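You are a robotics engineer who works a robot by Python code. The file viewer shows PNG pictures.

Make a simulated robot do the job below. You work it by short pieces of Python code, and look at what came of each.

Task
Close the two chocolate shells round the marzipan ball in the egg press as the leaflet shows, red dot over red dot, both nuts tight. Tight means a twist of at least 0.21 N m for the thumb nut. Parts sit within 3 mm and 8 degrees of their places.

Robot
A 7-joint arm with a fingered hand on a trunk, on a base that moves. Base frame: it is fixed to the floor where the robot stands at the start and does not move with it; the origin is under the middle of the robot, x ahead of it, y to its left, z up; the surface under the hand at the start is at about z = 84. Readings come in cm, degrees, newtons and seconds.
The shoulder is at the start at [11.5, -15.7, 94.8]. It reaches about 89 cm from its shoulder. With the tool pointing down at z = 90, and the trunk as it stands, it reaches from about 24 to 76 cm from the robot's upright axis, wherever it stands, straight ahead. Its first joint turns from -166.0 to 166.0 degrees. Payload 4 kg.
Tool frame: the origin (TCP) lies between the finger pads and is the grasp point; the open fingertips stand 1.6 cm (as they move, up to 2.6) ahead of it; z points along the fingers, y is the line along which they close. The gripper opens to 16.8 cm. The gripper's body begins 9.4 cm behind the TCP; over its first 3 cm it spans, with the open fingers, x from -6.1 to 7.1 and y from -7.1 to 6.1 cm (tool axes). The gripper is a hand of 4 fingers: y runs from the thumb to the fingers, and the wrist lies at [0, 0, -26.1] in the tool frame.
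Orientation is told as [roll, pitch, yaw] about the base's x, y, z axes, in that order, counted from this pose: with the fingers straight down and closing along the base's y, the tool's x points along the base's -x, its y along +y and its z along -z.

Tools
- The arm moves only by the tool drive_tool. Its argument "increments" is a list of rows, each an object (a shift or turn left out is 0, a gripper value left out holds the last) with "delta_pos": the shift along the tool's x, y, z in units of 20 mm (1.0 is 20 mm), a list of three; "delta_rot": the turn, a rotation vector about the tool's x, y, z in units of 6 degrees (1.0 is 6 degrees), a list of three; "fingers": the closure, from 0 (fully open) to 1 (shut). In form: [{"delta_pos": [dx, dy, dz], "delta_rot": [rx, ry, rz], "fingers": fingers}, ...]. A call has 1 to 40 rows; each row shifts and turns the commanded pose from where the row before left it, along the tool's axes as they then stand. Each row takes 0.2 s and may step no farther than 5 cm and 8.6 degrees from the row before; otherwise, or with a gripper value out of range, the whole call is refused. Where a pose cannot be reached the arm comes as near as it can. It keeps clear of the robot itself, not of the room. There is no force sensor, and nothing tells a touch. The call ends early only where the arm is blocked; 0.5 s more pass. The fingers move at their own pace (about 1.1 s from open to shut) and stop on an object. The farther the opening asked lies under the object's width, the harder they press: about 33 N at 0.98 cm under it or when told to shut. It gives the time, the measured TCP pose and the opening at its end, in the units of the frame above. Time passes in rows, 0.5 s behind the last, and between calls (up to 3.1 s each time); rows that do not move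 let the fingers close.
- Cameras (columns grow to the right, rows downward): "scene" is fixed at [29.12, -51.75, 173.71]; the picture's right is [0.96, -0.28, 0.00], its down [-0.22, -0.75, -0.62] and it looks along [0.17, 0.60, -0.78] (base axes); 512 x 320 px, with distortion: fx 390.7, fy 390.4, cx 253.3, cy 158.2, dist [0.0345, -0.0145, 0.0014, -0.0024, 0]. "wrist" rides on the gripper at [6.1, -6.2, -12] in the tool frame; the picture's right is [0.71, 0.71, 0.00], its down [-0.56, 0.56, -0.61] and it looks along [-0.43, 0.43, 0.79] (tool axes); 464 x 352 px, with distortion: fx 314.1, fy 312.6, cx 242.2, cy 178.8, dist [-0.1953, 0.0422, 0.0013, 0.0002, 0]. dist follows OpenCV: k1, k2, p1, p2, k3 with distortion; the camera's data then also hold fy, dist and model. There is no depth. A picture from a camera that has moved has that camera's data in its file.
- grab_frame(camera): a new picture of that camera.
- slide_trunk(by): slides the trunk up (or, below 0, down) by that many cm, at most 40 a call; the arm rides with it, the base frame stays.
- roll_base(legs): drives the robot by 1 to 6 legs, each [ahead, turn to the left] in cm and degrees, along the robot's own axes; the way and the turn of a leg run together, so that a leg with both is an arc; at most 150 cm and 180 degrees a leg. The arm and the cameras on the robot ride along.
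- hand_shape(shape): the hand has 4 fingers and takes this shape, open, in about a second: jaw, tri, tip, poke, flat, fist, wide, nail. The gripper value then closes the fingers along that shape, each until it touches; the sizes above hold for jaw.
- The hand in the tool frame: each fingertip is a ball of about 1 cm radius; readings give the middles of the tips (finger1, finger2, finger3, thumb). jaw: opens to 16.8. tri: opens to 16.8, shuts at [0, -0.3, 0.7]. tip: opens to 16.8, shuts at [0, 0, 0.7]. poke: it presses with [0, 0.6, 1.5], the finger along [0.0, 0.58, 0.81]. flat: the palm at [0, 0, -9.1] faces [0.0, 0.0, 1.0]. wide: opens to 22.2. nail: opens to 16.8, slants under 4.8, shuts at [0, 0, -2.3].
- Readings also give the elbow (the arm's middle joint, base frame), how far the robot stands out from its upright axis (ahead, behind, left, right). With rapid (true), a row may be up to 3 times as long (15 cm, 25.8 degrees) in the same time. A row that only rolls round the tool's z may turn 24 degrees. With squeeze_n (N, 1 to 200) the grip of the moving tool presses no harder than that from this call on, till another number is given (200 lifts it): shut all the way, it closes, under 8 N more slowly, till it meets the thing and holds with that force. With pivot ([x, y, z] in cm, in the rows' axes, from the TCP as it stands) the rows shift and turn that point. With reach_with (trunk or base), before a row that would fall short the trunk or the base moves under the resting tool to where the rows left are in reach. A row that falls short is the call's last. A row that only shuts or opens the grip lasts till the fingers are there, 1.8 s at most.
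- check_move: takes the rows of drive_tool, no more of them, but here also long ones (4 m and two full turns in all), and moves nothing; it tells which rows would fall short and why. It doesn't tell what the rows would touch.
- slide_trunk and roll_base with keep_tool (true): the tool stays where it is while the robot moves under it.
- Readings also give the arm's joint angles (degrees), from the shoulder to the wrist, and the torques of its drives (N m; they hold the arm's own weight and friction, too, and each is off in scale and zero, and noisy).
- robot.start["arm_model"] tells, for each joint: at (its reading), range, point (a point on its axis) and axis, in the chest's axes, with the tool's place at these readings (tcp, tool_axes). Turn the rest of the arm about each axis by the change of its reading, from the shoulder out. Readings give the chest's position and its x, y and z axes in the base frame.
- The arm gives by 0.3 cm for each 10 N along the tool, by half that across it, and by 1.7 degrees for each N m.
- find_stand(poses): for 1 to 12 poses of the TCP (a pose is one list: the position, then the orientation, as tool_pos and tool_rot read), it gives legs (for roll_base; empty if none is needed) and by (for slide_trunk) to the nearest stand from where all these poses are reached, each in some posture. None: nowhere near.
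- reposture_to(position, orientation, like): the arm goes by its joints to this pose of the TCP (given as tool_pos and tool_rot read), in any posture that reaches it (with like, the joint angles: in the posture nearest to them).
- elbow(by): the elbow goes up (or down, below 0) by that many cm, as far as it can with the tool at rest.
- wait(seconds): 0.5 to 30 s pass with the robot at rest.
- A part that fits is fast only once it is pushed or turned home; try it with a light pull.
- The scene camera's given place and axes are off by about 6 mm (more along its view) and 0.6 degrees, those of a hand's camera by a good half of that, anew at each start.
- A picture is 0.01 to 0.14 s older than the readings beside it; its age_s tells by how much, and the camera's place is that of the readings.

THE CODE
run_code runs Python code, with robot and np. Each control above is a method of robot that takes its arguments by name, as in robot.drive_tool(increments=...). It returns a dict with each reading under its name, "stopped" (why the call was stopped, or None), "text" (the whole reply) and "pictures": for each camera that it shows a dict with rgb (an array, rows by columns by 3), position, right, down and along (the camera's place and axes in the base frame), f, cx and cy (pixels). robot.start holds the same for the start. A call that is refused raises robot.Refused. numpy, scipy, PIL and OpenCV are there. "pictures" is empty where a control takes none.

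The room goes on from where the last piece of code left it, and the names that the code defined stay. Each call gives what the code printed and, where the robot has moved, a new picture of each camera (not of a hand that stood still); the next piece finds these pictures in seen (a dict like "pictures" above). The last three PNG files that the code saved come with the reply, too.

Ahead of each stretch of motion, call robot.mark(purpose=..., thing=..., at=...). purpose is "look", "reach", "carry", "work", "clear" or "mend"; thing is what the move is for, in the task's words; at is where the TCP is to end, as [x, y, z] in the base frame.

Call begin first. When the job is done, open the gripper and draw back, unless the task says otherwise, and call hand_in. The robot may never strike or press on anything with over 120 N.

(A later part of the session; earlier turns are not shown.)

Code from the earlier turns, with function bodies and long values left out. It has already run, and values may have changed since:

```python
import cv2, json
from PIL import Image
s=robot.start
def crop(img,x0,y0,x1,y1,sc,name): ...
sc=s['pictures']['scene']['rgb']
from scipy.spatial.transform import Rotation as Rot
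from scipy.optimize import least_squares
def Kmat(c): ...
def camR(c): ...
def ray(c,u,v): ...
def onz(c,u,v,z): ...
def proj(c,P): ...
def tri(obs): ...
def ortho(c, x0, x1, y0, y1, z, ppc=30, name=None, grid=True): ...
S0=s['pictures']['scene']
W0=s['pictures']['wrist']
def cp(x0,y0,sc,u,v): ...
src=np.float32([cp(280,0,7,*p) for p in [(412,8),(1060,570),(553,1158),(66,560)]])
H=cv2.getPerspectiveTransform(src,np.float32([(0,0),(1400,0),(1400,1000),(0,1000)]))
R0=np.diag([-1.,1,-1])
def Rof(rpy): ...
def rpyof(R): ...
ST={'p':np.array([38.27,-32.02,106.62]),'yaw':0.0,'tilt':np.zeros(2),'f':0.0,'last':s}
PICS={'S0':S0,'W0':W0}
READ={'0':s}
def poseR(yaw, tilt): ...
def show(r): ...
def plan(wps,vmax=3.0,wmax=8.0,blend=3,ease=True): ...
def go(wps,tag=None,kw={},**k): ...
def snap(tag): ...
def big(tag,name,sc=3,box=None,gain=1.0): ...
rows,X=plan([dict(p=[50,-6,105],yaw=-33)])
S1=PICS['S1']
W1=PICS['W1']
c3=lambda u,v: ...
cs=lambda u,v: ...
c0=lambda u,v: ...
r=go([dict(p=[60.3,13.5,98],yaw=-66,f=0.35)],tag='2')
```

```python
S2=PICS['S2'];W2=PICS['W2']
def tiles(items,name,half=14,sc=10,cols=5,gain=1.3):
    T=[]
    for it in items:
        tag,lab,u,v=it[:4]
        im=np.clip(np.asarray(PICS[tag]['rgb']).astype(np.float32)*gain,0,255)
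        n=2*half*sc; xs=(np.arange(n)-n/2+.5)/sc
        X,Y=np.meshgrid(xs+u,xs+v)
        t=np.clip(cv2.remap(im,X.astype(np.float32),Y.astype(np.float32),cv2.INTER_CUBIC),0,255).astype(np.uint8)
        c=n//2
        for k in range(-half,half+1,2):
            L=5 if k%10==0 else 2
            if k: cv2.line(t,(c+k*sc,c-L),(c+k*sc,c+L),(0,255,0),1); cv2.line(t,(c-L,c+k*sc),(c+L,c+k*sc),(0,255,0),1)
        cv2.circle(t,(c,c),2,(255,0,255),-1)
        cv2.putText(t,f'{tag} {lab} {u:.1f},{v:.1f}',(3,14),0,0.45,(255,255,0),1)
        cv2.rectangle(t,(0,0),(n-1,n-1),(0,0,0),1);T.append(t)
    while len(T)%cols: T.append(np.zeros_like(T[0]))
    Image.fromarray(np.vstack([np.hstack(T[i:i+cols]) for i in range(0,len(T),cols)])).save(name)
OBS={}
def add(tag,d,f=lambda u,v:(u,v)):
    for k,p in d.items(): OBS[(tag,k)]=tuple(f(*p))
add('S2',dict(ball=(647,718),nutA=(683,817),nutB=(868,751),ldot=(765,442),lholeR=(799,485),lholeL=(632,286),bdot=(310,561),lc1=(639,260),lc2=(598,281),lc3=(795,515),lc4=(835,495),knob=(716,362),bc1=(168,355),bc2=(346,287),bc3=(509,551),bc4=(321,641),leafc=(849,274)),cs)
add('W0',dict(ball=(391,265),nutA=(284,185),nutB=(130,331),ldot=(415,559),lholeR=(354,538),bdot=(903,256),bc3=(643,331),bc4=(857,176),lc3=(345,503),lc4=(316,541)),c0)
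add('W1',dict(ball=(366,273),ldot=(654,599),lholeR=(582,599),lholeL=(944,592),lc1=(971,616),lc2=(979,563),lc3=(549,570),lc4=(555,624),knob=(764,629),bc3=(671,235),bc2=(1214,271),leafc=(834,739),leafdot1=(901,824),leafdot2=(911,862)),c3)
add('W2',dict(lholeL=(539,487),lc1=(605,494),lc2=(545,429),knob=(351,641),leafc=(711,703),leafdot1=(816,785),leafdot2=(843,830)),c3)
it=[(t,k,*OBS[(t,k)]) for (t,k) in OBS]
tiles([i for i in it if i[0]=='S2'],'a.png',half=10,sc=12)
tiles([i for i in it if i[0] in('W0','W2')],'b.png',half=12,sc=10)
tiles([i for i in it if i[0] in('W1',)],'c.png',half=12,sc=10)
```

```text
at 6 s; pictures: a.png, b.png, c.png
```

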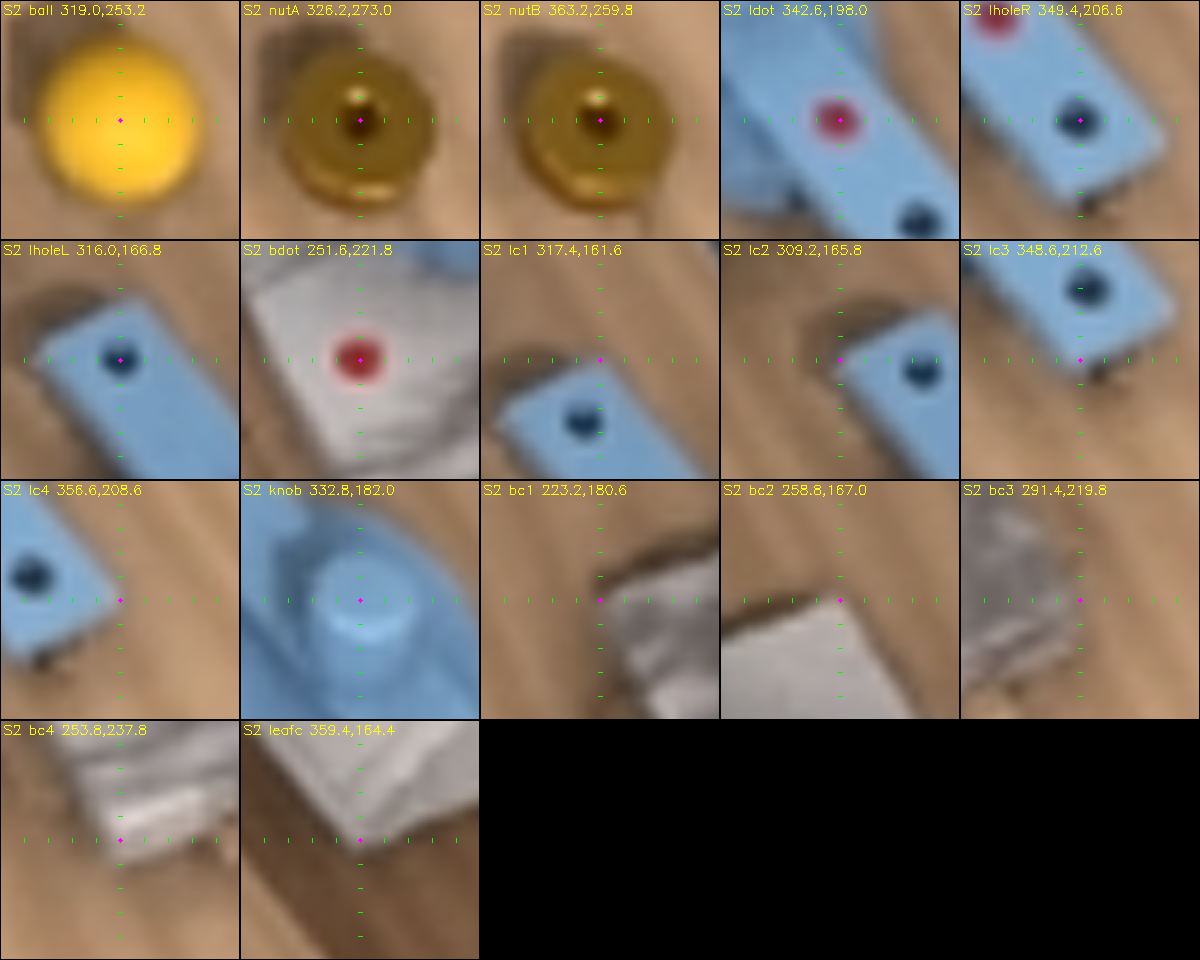

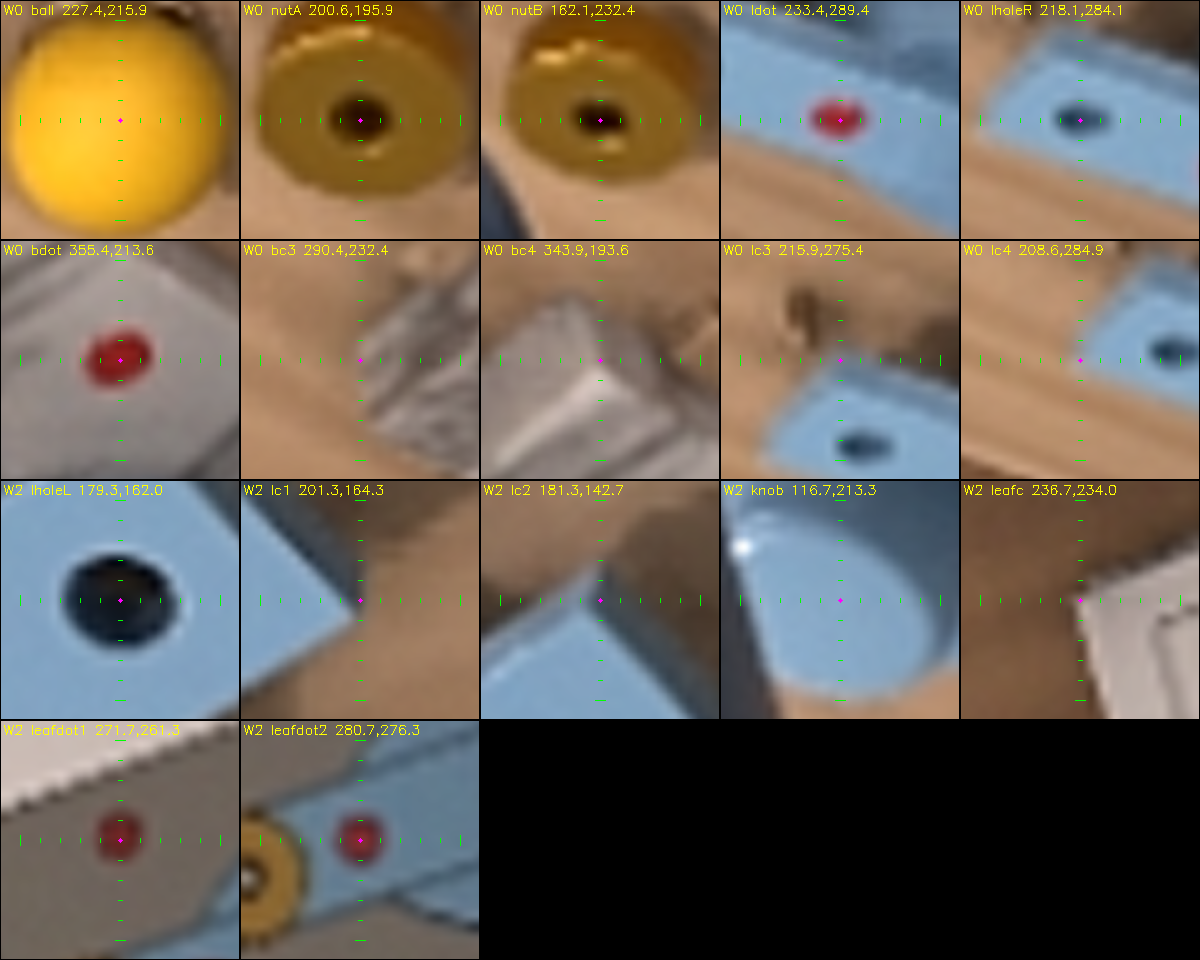

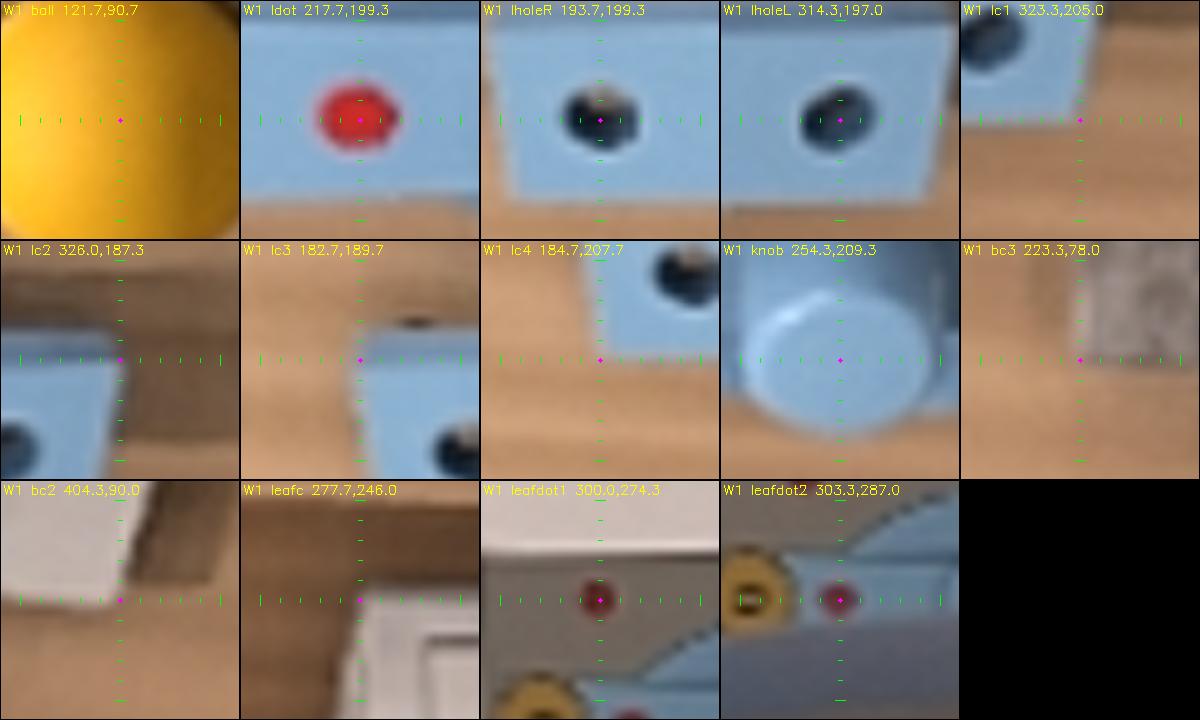

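```python
def adj(tag,k,du,dv): u,v=OBS[(tag,k)]; OBS[(tag,k)]=(u+du,v+dv)
adj('S2','ldot',-.1,0);adj('S2','lholeR',-.2,-.1);adj('S2','lholeL',0,-.2);adj('S2','bdot',-.15,-.05);adj('S2','nutA',0,-.4);adj('S2','nutB',0,-.4);adj('S2','lc1',0.3,0);adj('S2','lc2',-.2,0.2);adj('S2','lc4',0,-.3);adj('S2','knob',0.2,-.2)
adj('S2','bc4',-0.5,-1.8);adj('S2','bc3',0,-0.5)
adj('W0','ball',-.4,.2);adj('W0','nutA',0,.4);adj('W0','nutB',0.1,.4);adj('W0','ldot',-.3,0);adj('W0','lholeR',.2,-.1);adj('W0','bdot',-.2,-.1);adj('W0','lc3',0,.6);adj('W0','bc4',0,.3);OBS[('W0','bc3')]=(291.2,238.0)
adj('W2','lc1',-.6,1.8);adj('W2','lc2',-1.8,0.7);adj('W2','leafdot1',-.1,-.3);adj('W2','knob',-1.5,0.5)
adj('W1','ldot',-.3,-.2);adj('W1','lholeR',0.1,-.2);adj('W1','lholeL',-.2,-.1);adj('W1','lc1',0,.3);adj('W1','lc2',0.5,0);adj('W1','lc3',-.8,0.6);adj('W1','lc4',-.3,-.2);adj('W1','knob',-.2,.3);adj('W1','leafdot1',-.2,-.2);adj('W1','bc2',0,.4);adj('W1','bc3',-.6,0)
SIG={'leafc':1.0,'bc3':1.0,'bc4':.7,'bc2':.6,'knob':.7,'lc1':.5,'lc2':.5,'lc3':.5,'lc4':.5}
CAL={'W':np.zeros(6),'S':np.zeros(6),'pp':{}}
def corr(c,d,pp=None):
    R=camR(c); p=np.array(c['position'],float)+R.T@d[:3]; Rn=Rot.from_rotvec(np.radians(d[3:])).as_matrix()@R
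    if pp is not None:
        Q=Rot.from_rotvec(np.radians(pp[3:])).as_matrix(); piv=p+R.T@TCPc
        p=piv+Q@(p-piv)+pp[:3]; Rn=Rn@Q.T
    n=dict(c); n.update(position=p,right=Rn[0],down=Rn[1],along=Rn[2]); return n
Rt=Rof(s['tool_rot']); TCPc=camR(W0)@(np.array(s['tool_pos'])-W0['position'])
def C(tag): return corr(PICS[tag],CAL[tag[0]],CAL['pp'].get(tag))
EXTRA=[]
def BA(verbose=True,spos=0.07,srot=0.12):
    names=sorted({k for (t,k) in OBS if sum(1 for (t2,k2) in OBS if k2==k)>=2}); tags=sorted({t for (t,k) in OBS if t[0]=='W'})
    P0=[tri([(C(t),*OBS[(t,k2)]) for (t,k2) in OBS if k2==k])[0] for k in names]
    x0=np.r_[CAL['W'],CAL['S'],np.zeros(6*len(tags)),np.ravel(P0)]
    keys=[(t,k) for (t,k) in OBS if k in names]; alltags=sorted({t for t,k in keys})
    def un(x):
        pp={t:x[12+6*i:18+6*i] for i,t in enumerate(tags)}
        P={k:x[12+6*len(tags)+3*i:][:3] for i,k in enumerate(names)}
        return x[:6],x[6:12],pp,P
    def f(x,det=False):
        w,sn,pp,P=un(x); res=[];D={}
        for t in alltags:
            c=corr(PICS[t],w if t[0]=='W' else sn,pp.get(t)); ks=[k for (t2,k) in keys if t2==t]
            e=proj(c,[P[k] for k in ks])-np.array([OBS[(t,k)] for k in ks])
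            res.append((e/np.array([SIG.get(k,.3) for k in ks])[:,None]).ravel())
            for k,ee in zip(ks,e): D[(t,k)]=ee
        if det: return D
        res+= [w/np.array([.25,.25,.25,.25,.25,.25]),sn/np.array([.5,.5,.9,.5,.5,.5])]+[pp[t]/np.array([spos]*3+[srot]*3) for t in tags]
        for e in EXTRA: res.append(np.atleast_1d(e(w,sn,pp,P)))
        return np.concatenate(res)
    o=least_squares(f,x0,loss='soft_l1',f_scale=2.0)
    w,sn,pp,P=un(o.x); CAL.update(W=w,S=sn,pp=pp); cov=np.linalg.inv(o.jac.T@o.jac); sd=np.sqrt(np.diag(cov))
    print('cost',o.cost,'n',len(o.fun)-len(o.x));print('W',np.round(w,2),'sd',np.round(sd[:6],2));print('S',np.round(sn,2),'sd',np.round(sd[6:12],2))
    if verbose:
        for t in tags: print(t,np.round(pp[t],2))
        for i,k in enumerate(names): print(k,np.round(P[k],2),np.round(sd[12+6*len(tags)+3*i:][:3],2))
    D=f(o.x,True); print('big',{k:np.round(v,1).tolist() for k,v in D.items() if np.abs(v).max()>0.7})
    return P
PT=BA()
for t in '012': print(READ[t]['tool_pos'],READ[t]['tool_rot'],Rof(READ[t]['tool_rot']).T@(PICS['W'+t]['position']-np.array(READ[t]['tool_pos'])))
big('W2','a.png',9,(215,30,335,145),gain=2.2);big('W1','b.png',12,(350,155,430,220),gain=2.2);big('S2','c.png',20,(272,125,317,165),gain=2.2)
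```

```text
cost 9.792859088170738 n 40
W [-0.01  0.04  0.11 -0.1   0.01 -0.01] sd [0.19 0.23 0.24 0.2  0.21 0.21]
S [ 0.05  0.01 -1.19  0.04 -0.11  0.18] sd [0.42 0.42 0.48 0.24 0.24 0.27]
W0 [-0.01  0.01 -0.01 -0.01  0.02  0.02]
W1 [ 0.02 -0.01 -0.02 -0.02  0.04 -0.01]
W2 [-0.01  0.    0.02 -0.   -0.03 -0.01]
ball [ 55.71 -17.67  86.84] [0.17 0.19 0.32]
bc2 [49.21 11.44 86.44] [0.68 1.74 2.72]
bc3 [52.36 -7.56 86.93] [0.22 0.22 0.4 ]
bc4 [41.84 -8.66 86.15] [0.26 0.5  0.65]
bdot [42.4  -5.25 87.2 ] [0.22 0.33 0.42]
knob [66.08 -1.19 90.06] [0.16 0.19 0.32]
lc1 [65.34  7.64 88.09] [0.17 0.2  0.33]
lc2 [62.64  6.98 88.  ] [0.17 0.2  0.33]
lc3 [66.8  -9.93 87.86] [0.19 0.18 0.35]
lc4 [69.27 -9.35 88.18] [0.19 0.18 0.35]
ldot [67.06 -5.53 88.21] [0.17 0.18 0.34]
leafc [78.22  5.79 84.34] [0.26 0.21 0.42]
leafdot1 [79.58  9.44 88.38] [0.21 0.19 0.36]
leafdot2 [80.43 10.09 90.07] [0.21 0.19 0.35]
lholeL [64.34  6.07 87.98] [0.16 0.19 0.32]
lholeR [67.72 -8.37 88.15] [0.17 0.18 0.33]
nutA [ 55.53 -22.67  86.81] [0.23 0.21 0.4 ]
nutB [ 65.25 -22.07  86.84] [0.23 0.19 0.39]
big {('S2', 'bc3'): [0.2, 1.2]}
[38.25, -31.97, 106.63] [-0.1, 0.0, 0.0] [  6.16        -6.30067258 -11.83902129]
[50.03, -6.09, 105.05] [-0.2, 0.2, -32.8] [  6.13164416  -6.19106982 -11.95713153]
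[60.18, 13.33, 97.92] [0.0, 0.1, -65.9] [  6.20877922  -6.09450424 -11.92918181]
at 6 s; pictures: a.png, b.png, c.png
```

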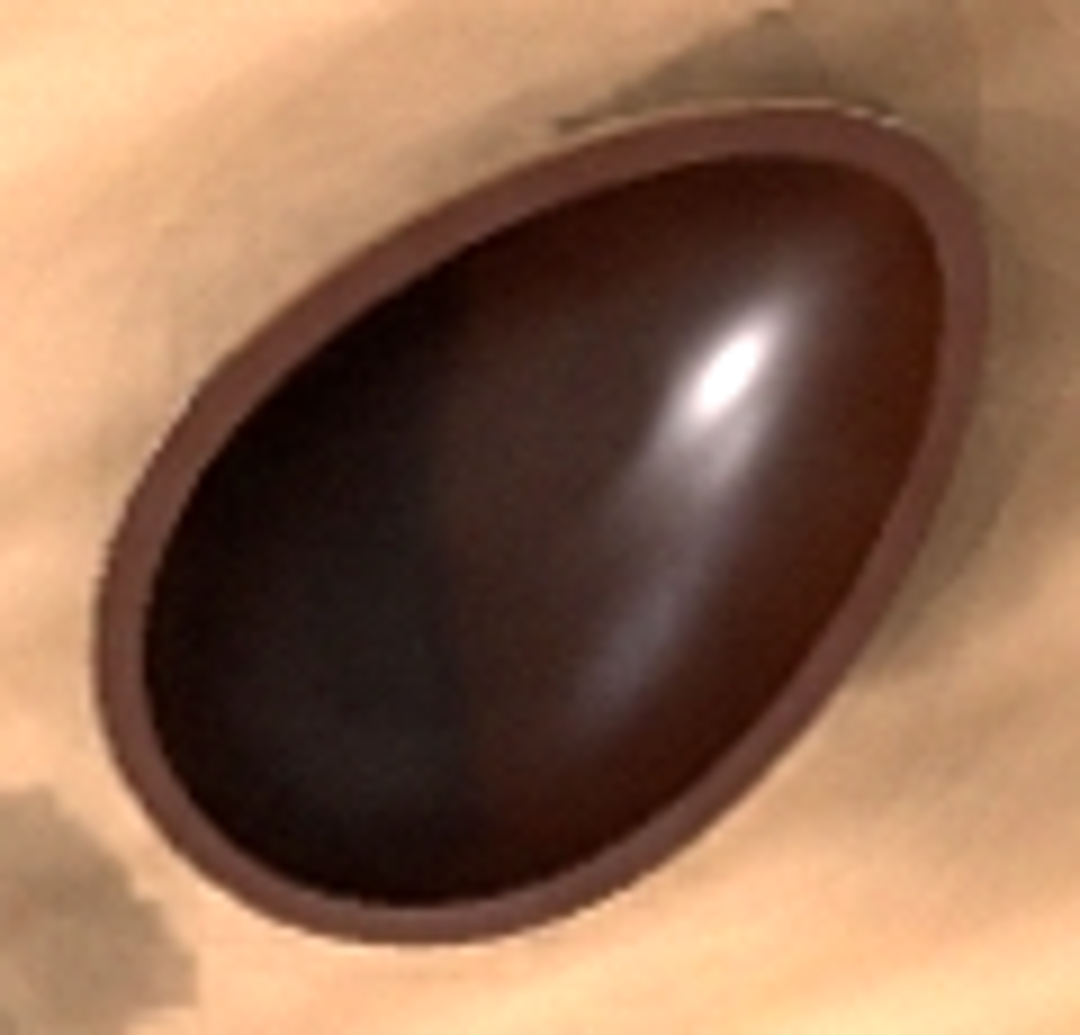

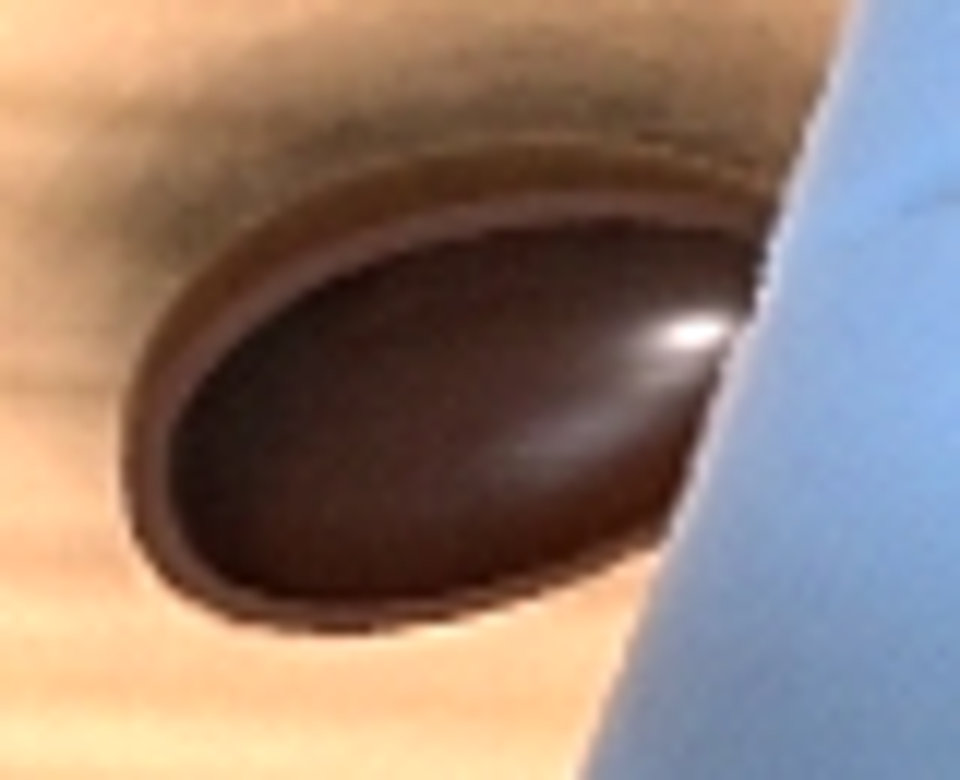

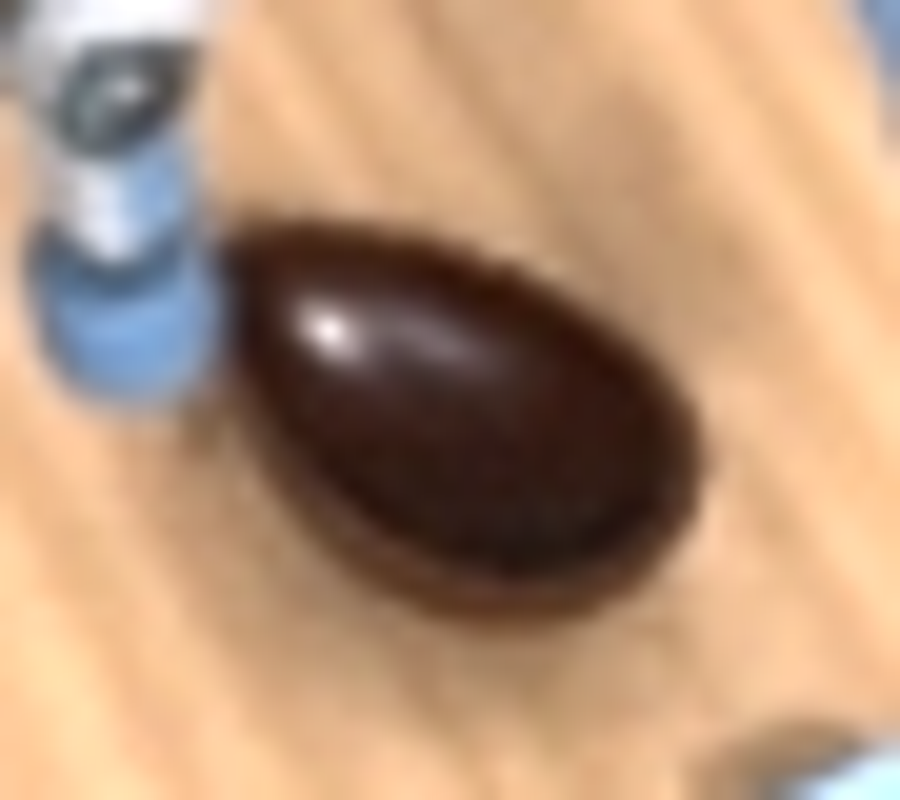

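```python
from scipy.spatial import cKDTree
from scipy.ndimage import map_coordinates
def egg(a,b,k,off=0,n=400):
    t=np.linspace(0,2*np.pi,n,endpoint=False); P=np.stack([a*np.cos(t),b*np.sin(t)*(1-k*np.cos(t))],1)
    d=np.roll(P,-1,0)-np.roll(P,1,0); N=np.stack([d[:,1],-d[:,0]],1); N/=np.linalg.norm(N,axis=1)[:,None]
    P=P+off*N; return np.c_[P,np.zeros(n)]
def place(P,c,yaw,pitch=0,roll=0): return P@Rot.from_euler('xyz',[roll,pitch,yaw],degrees=True).as_matrix().T+np.array(c)
def cdist(curve,pts):
    i=cKDTree(curve).query(pts)[1]; d=curve[(i+1)%len(curve)]-curve[i-1]; d/=np.linalg.norm(d,axis=1)[:,None]+1e-12
    e=pts-curve[i]; return e[:,0]*d[:,1]-e[:,1]*d[:,0]
def snapedge(tag,curve,w=2.0,step=6,minc=8,chan=None,sign=0):
    im=np.asarray(PICS[tag]['rgb']).astype(float)
    d=np.roll(curve,-1,0)-np.roll(curve,1,0); N=np.stack([d[:,1],-d[:,0]],1); N/=np.linalg.norm(N,axis=1)[:,None]
    ss=np.arange(-w,w+.01,.1); out=[]
    for p,n in zip(curve[::step],N[::step]):
        q=p+ss[:,None]*n
        if q[:,0].min()<2 or q[:,1].min()<2 or q[:,0].max()>im.shape[1]-3 or q[:,1].max()>im.shape[0]-3: continue
        f=lambda z:np.stack([map_coordinates(im[...,c],[z[:,1],z[:,0]],order=1) for c in range(3)],1)
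        G=f(q+.7*n)-f(q-.7*n)
        g=np.linalg.norm(G,axis=1) if chan is None else (np.abs(G@np.array(chan)) if sign==0 else sign*(G@np.array(chan)))
        j=g.argmax()
        if 0<j<len(ss)-1 and g[j]>minc:
            m=(np.abs(ss-ss[j])<1.0); ww=np.clip(g-0.6*g[j],0,None)*m; out.append(p+n*(ww@ss/ww.sum()))
    return np.array(out)
def draw(tag,name,box,sc,curves=[],pts=[],gain=1.5):
    x0,y0,x1,y1=[int(v) for v in box]
    im=np.clip(np.asarray(PICS[tag]['rgb']).astype(float)*gain,0,255).astype(np.uint8)[y0:y1,x0:x1]
    im=cv2.resize(im,None,fx=sc,fy=sc,interpolation=cv2.INTER_CUBIC)
    T=lambda p:((np.array(p)-[x0,y0]+.5)*sc-.5)
    for c in curves: cv2.polylines(im,[np.round(T(c)*16).astype(np.int32)],True,(0,255,0),1,cv2.LINE_AA,4)
    for P in pts:
        for p in np.atleast_2d(P): cv2.circle(im,tuple(int(v) for v in np.round(T(p))),2,(255,0,255),-1)
    if name: Image.fromarray(im).save(name)
    return im
m=lambda x0,y0,sc,L:np.array([cp(x0,y0,sc,*p) for p in L])
D={('W2',1):m(215,30,9,[(143,640),(170,520),(250,405),(360,315),(480,240),(620,178),(760,153),(880,178),(940,260),(940,370),(900,520),(820,665),(700,790),(570,870),(420,907),(270,877),(175,780)]),
   ('W2',0):m(215,30,9,[(95,640),(150,830-40),(270,915),(420,945),(600,905),(760,785),(880,630),(950,480),(988,300)]),
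   ('W1',1):m(350,155,12,[(168,470),(220,365),(340,280),(470,232),(620,215),(740,230),(215,565),(350,600),(480,582),(620,535)]),
   ('W1',0):m(350,155,12,[(200,610),(330,637),(500,612),(640,555)])}
def fitshell(D,x0,prior=None):
    def f(x):
        r=[cdist(proj(C(t),place(egg(x[6],x[7],x[8],-x[9]*inn),x[:3],*x[3:6])),P)/.4 for (t,inn),P in D.items()]
        if prior: r.append(prior(x))
        return np.concatenate(r)
    o=least_squares(f,x0,loss='soft_l1',diff_step=None); sd=np.sqrt(np.diag(np.linalg.pinv(o.jac.T@o.jac)))
    print(np.round(o.x,3),'\n sd',np.round(sd,2),'rms',np.sqrt(np.mean(o.fun**2))*.4); return o.x
x=fitshell(D,[61.5,16.3,87.3,114,0,0,3.8,2.7,.1,.25])
cv=lambda t,x,inn:proj(C(t),place(egg(x[6],x[7],x[8],-x[9]*inn),x[:3],*x[3:6]))
D[('W2',1)]=snapedge('W2',cv('W2',x,1),1.5,minc=5)
P=snapedge('W2',cv('W2',x,0),1.5); D[('W2',0)]=P[(P-[275,88])@[0.6,0.8]>0]
P=snapedge('W1',cv('W1',x,1),1.2,minc=5); D[('W1',1)]=P[P[:,0]<403]
x=fitshell(D,x); SH1=x
draw('W2','a.png',(215,30,335,145),7,[cv('W2',x,0),cv('W2',x,1)],[D[('W2',1)],D[('W2',0)]])
draw('S2','b.png',(272,125,317,165),16,[cv('S2',x,0),cv('S2',x,1)],gain=2.2)
big('W1','c.png',6,(225,0,464,90))
```

```text
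[ 61.145  15.721  87.748 116.019   2.095   0.439   4.247   2.921   0.17
   0.361] 
 sd [0.02 0.02 0.05 0.78 0.94 1.17 0.02 0.03 0.01 0.02] rms 0.4680752093836601
[ 61.098  15.71   87.799 116.162   1.3    -1.859   4.287   2.866   0.18
   0.395] 
 sd [0.02 0.01 0.04 0.39 0.63 0.84 0.01 0.02 0.01 0.01] rms 0.16800514309824482
at 6 s; pictures: a.png, b.png, c.png
```

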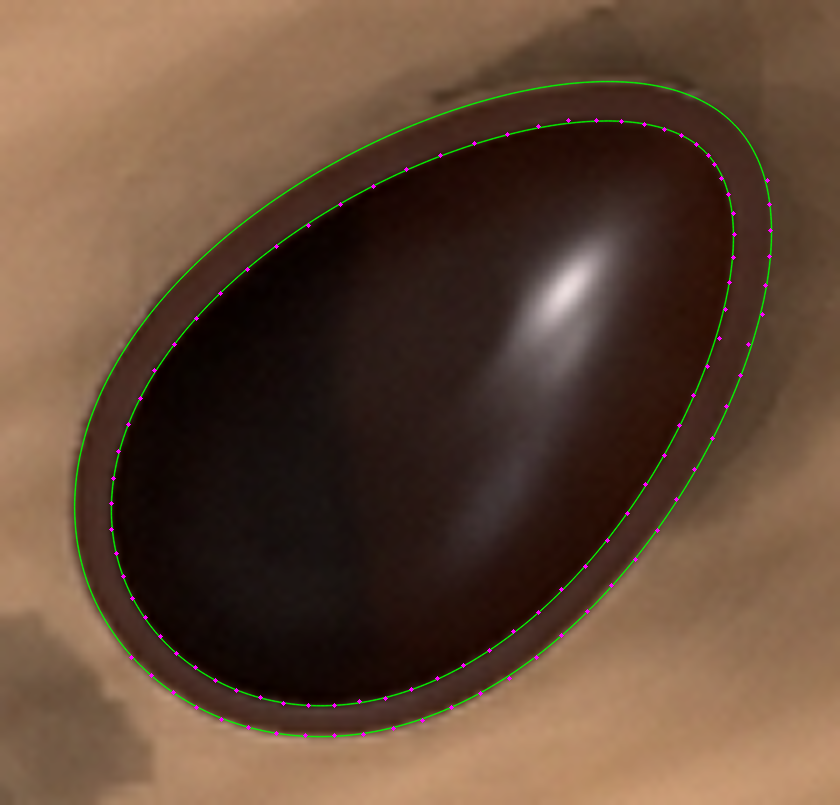

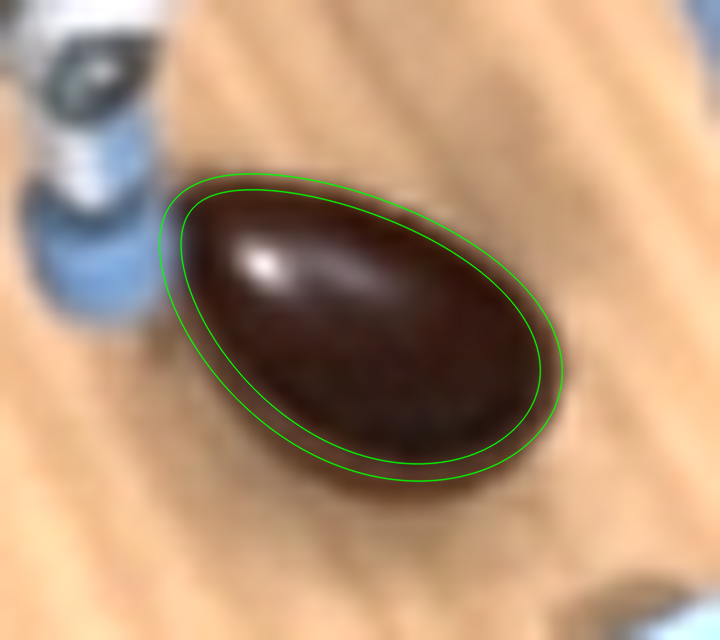

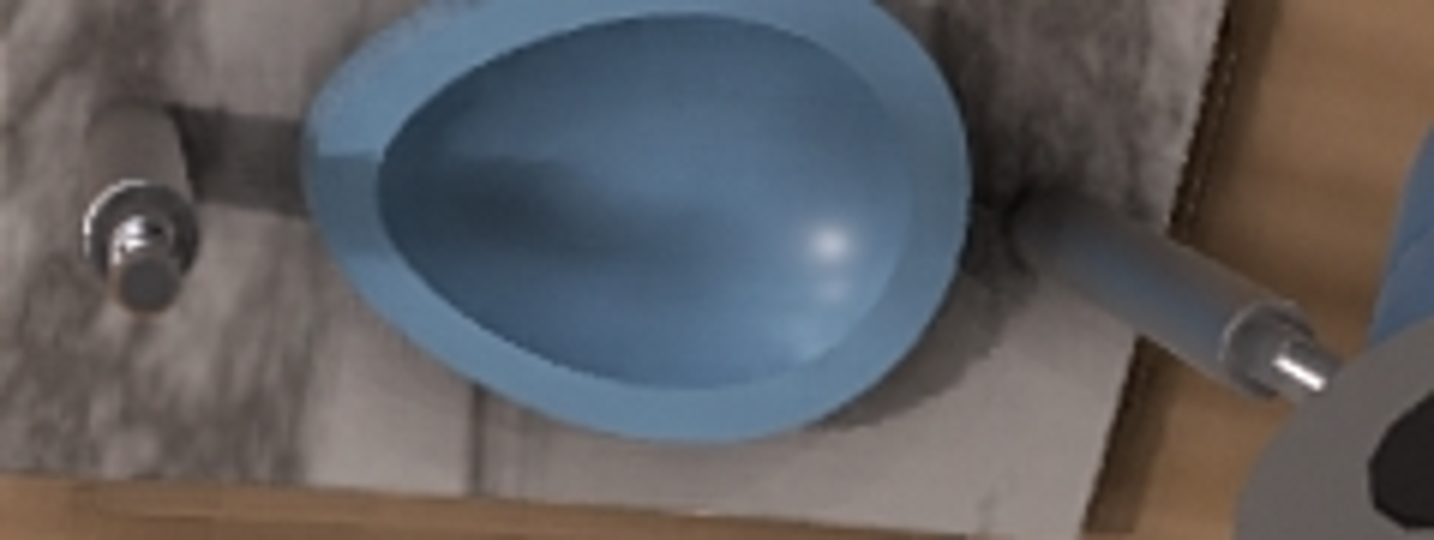

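```python
big('S2','a.png',18,(220,152,296,244),gain=1.5)
DN={('W1',1):m(225,0,6,[(378,190),(420,120),(520,55),(620,20),(700,13),(800,35),(870,95),(910,200),(880,300),(800,365),(690,388),(560,360),(450,300),(395,245)]),
    ('W1',0):m(225,0,6,[(305,170),(340,260),(420,345),(560,415),(690,443),(820,420),(920,335),(968,210),(950,90),(890,15)])}
c1=C('W1');c2=C('S2')
def nestcv(t,x,inn): return proj(C(t),place(egg(x[4],x[5],x[6],x[7]*(1-inn)),x[:3],x[3]))
DN[('S2',1)]=m(190,110,5,[(270,410),(290,375),(325,366),(365,385),(385,430),(378,470),(355,488),(310,470),(280,440)])
def fitnest(DN,x0):
    o=least_squares(lambda x:np.concatenate([cdist(nestcv(t,x,i),P)/.4 for (t,i),P in DN.items()]),x0,loss='soft_l1')
    print(np.round(o.x,3),np.sqrt(np.mean(o.fun**2))*.4); return o.x
xn=fitnest(DN,[45.4,1,89,-80,4,2.7,.18,.8])
DN[('W1',1)]=snapedge('W1',nestcv('W1',xn,1),1.5,minc=6); P=snapedge('W1',nestcv('W1',xn,0),1.5,chan=[-1,0,1]); DN[('W1',0)]=P[P[:,1]>25]
DN[('S2',1)]=snapedge('S2',nestcv('S2',xn,1),1.2,minc=12); P=snapedge('S2',nestcv('S2',xn,0),1.2,chan=[-1,0,1],minc=15); DN[('S2',0)]=P[P[:,1]<192]
xn=fitnest(DN,xn)
draw('W1','b.png',(260,0,400,85),7,[nestcv('W1',xn,0),nestcv('W1',xn,1)],[DN[('W1',0)],DN[('W1',1)]])
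draw('S2','c.png',(232,172,280,222),16,[nestcv('S2',xn,0),nestcv('S2',xn,1)],[DN[('S2',0)],DN[('S2',1)]])
```

```text
[ 45.372   0.82   89.295 -79.873   3.96    2.65    0.232   0.865] 0.6167884678732292
[ 45.344   0.739  89.516 -80.397   3.95    2.656   0.193   0.853] 0.33671989481468634
at 6 s; pictures: a.png, b.png, c.png
```

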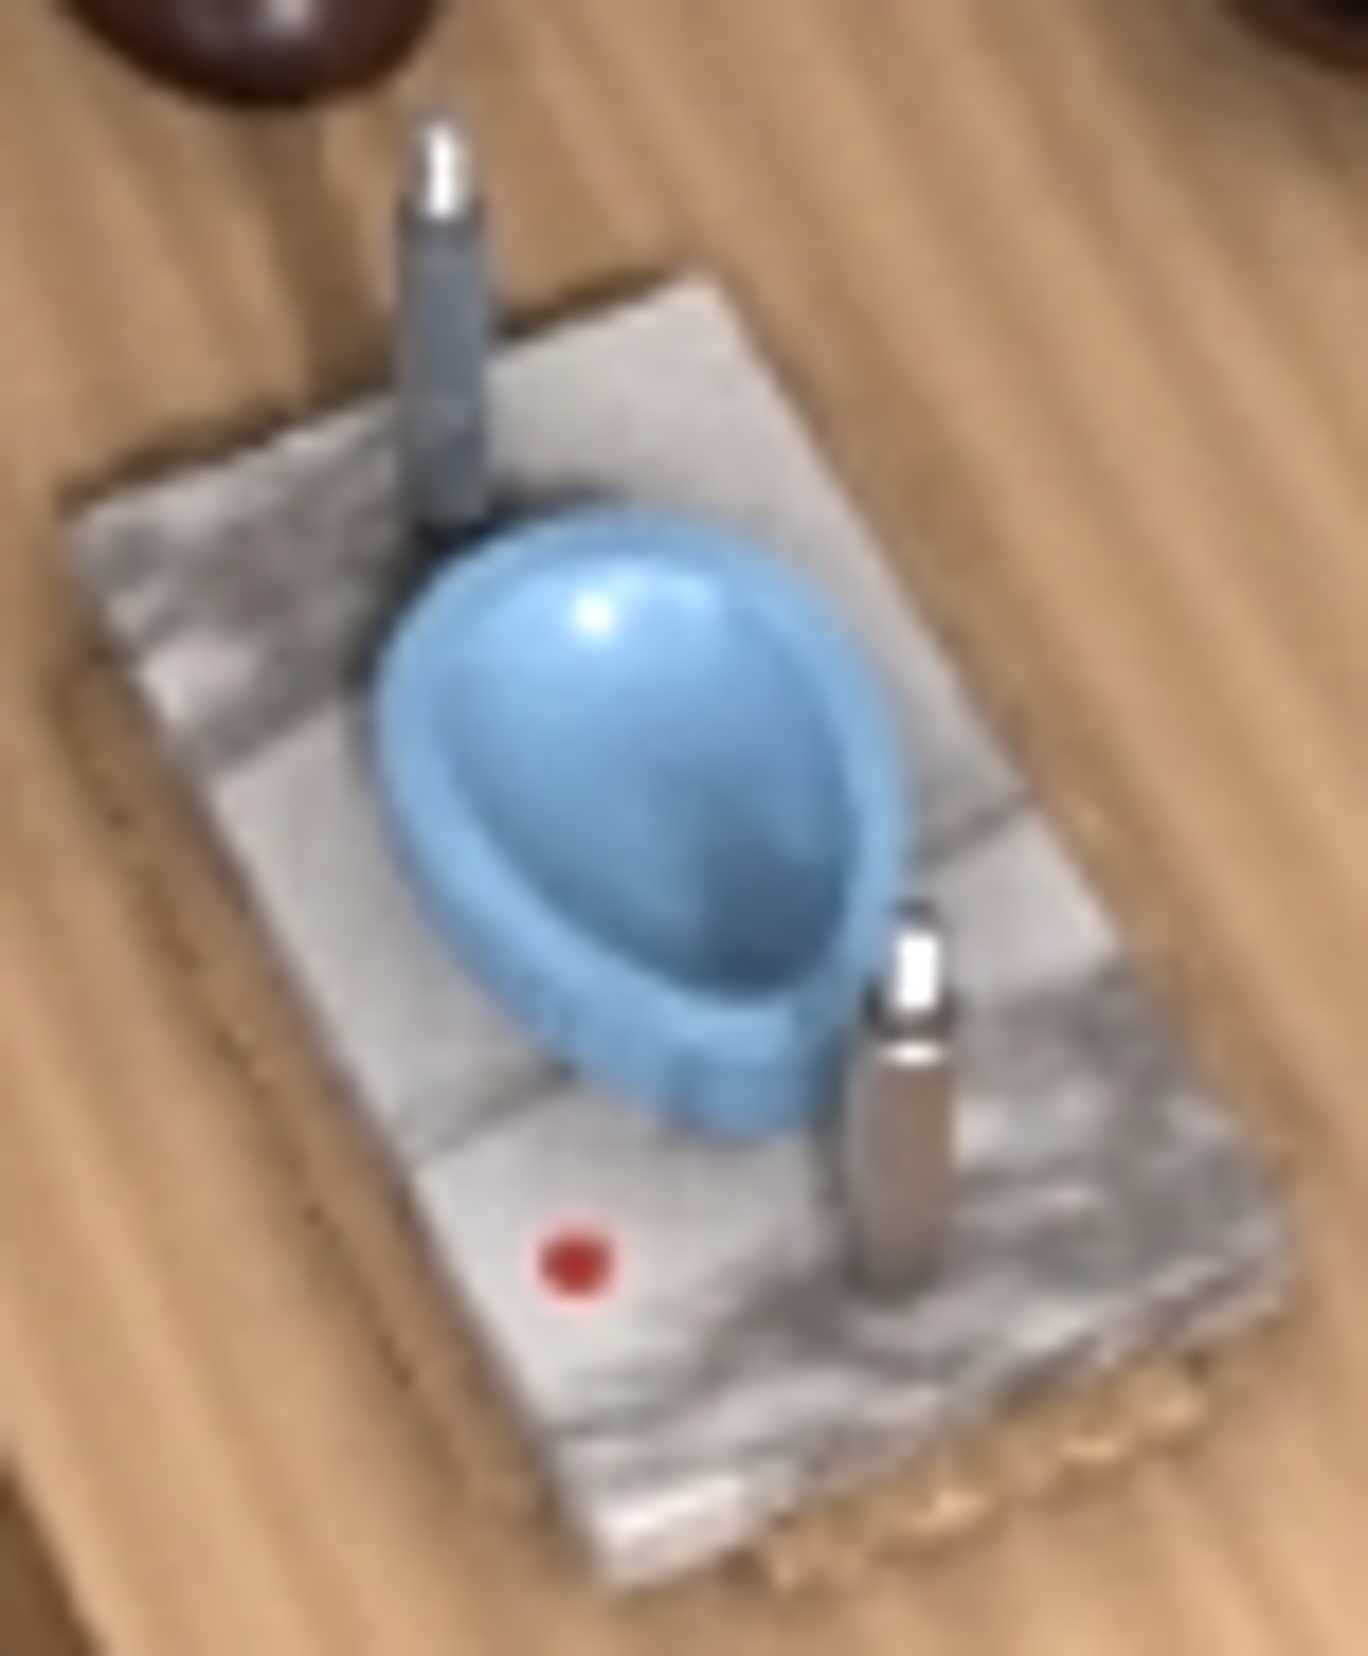

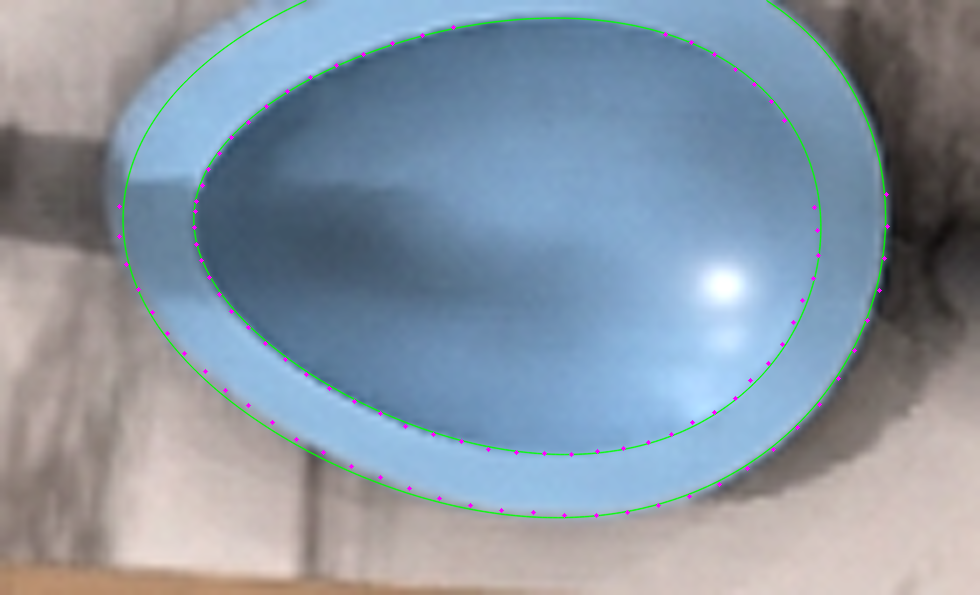

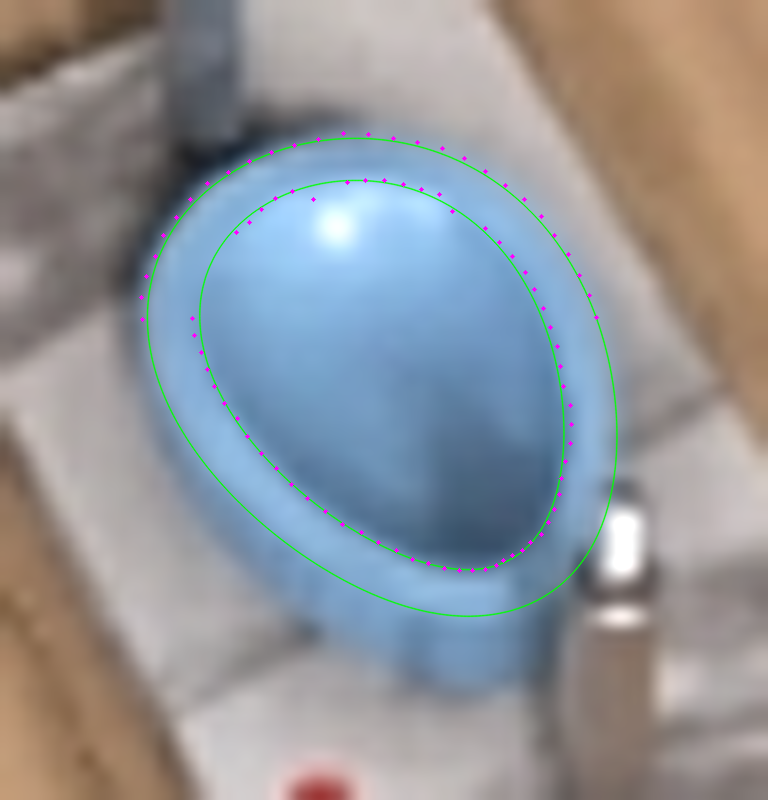

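```python
def toolcam(tag='W0'):
    # wrist camera in the tool frame, corrected
    c=dict(PICS[tag]); c.update(position=CAMT[0],right=CAMT[1][0],down=CAMT[1][1],along=CAMT[1][2]); return corr(c,CAL['W'])
ps=[];Rs=[]
for t in '012':
    Rr=Rof(READ[t]['tool_rot']); ps.append(Rr.T@(PICS['W'+t]['position']-np.array(READ[t]['tool_pos']))); Rs.append(camR(PICS['W'+t])@Rr)
print(np.round(np.mean(ps,0),2)); print(np.round(Rs,3))
CAMT=(np.array([6.14,-6.2,-11.95]),Rot.from_matrix(Rs).mean().as_matrix())
def sphere(c,P,r,n=100):
    d=np.array(P)-c['position']; L=np.linalg.norm(d); d/=L; e1=np.cross(d,[0.3,0.1,1.]);e1/=np.linalg.norm(e1);e2=np.cross(d,e1)
    t=np.linspace(0,2*np.pi,n,endpoint=False); rr=r*np.sqrt(1-(r/L)**2)
    return proj(c,np.array(P)-d*r*r/L+rr*(np.outer(np.cos(t),e1)+np.outer(np.sin(t),e2)))
for t,n in (('0','a.png'),('2','b.png')):
    draw('W'+t,n,(0,0,464,352),3,[sphere(toolcam(),p,1.0) for p in READ[t]['fingertips']],gain=1.4)
def world(t,P): return np.array(READ[t]['tool_pos'])+np.array(P)@Rof(READ[t]['tool_rot']).T
ims=[]
for t in '12':
    ims.append(draw('S'+t,None,(220,80,360,230),5,[sphere(C('S'+t),world(t,p),1.0) for p in READ[t]['fingertips']]))
Image.fromarray(np.hstack(ims)).save('c.png')
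```

```text
[  6.17  -6.2  -11.91]
[[[ 0.706  0.708 -0.002]
  [-0.559  0.556 -0.616]
  [-0.435  0.436  0.788]]

 [[ 0.709  0.705  0.   ]
  [-0.556  0.559 -0.615]
  [-0.434  0.436  0.788]]

 [[ 0.707  0.707  0.001]
  [-0.558  0.558 -0.614]
  [-0.435  0.434  0.789]]]
at 6 s; pictures: a.png, b.png, c.png
```

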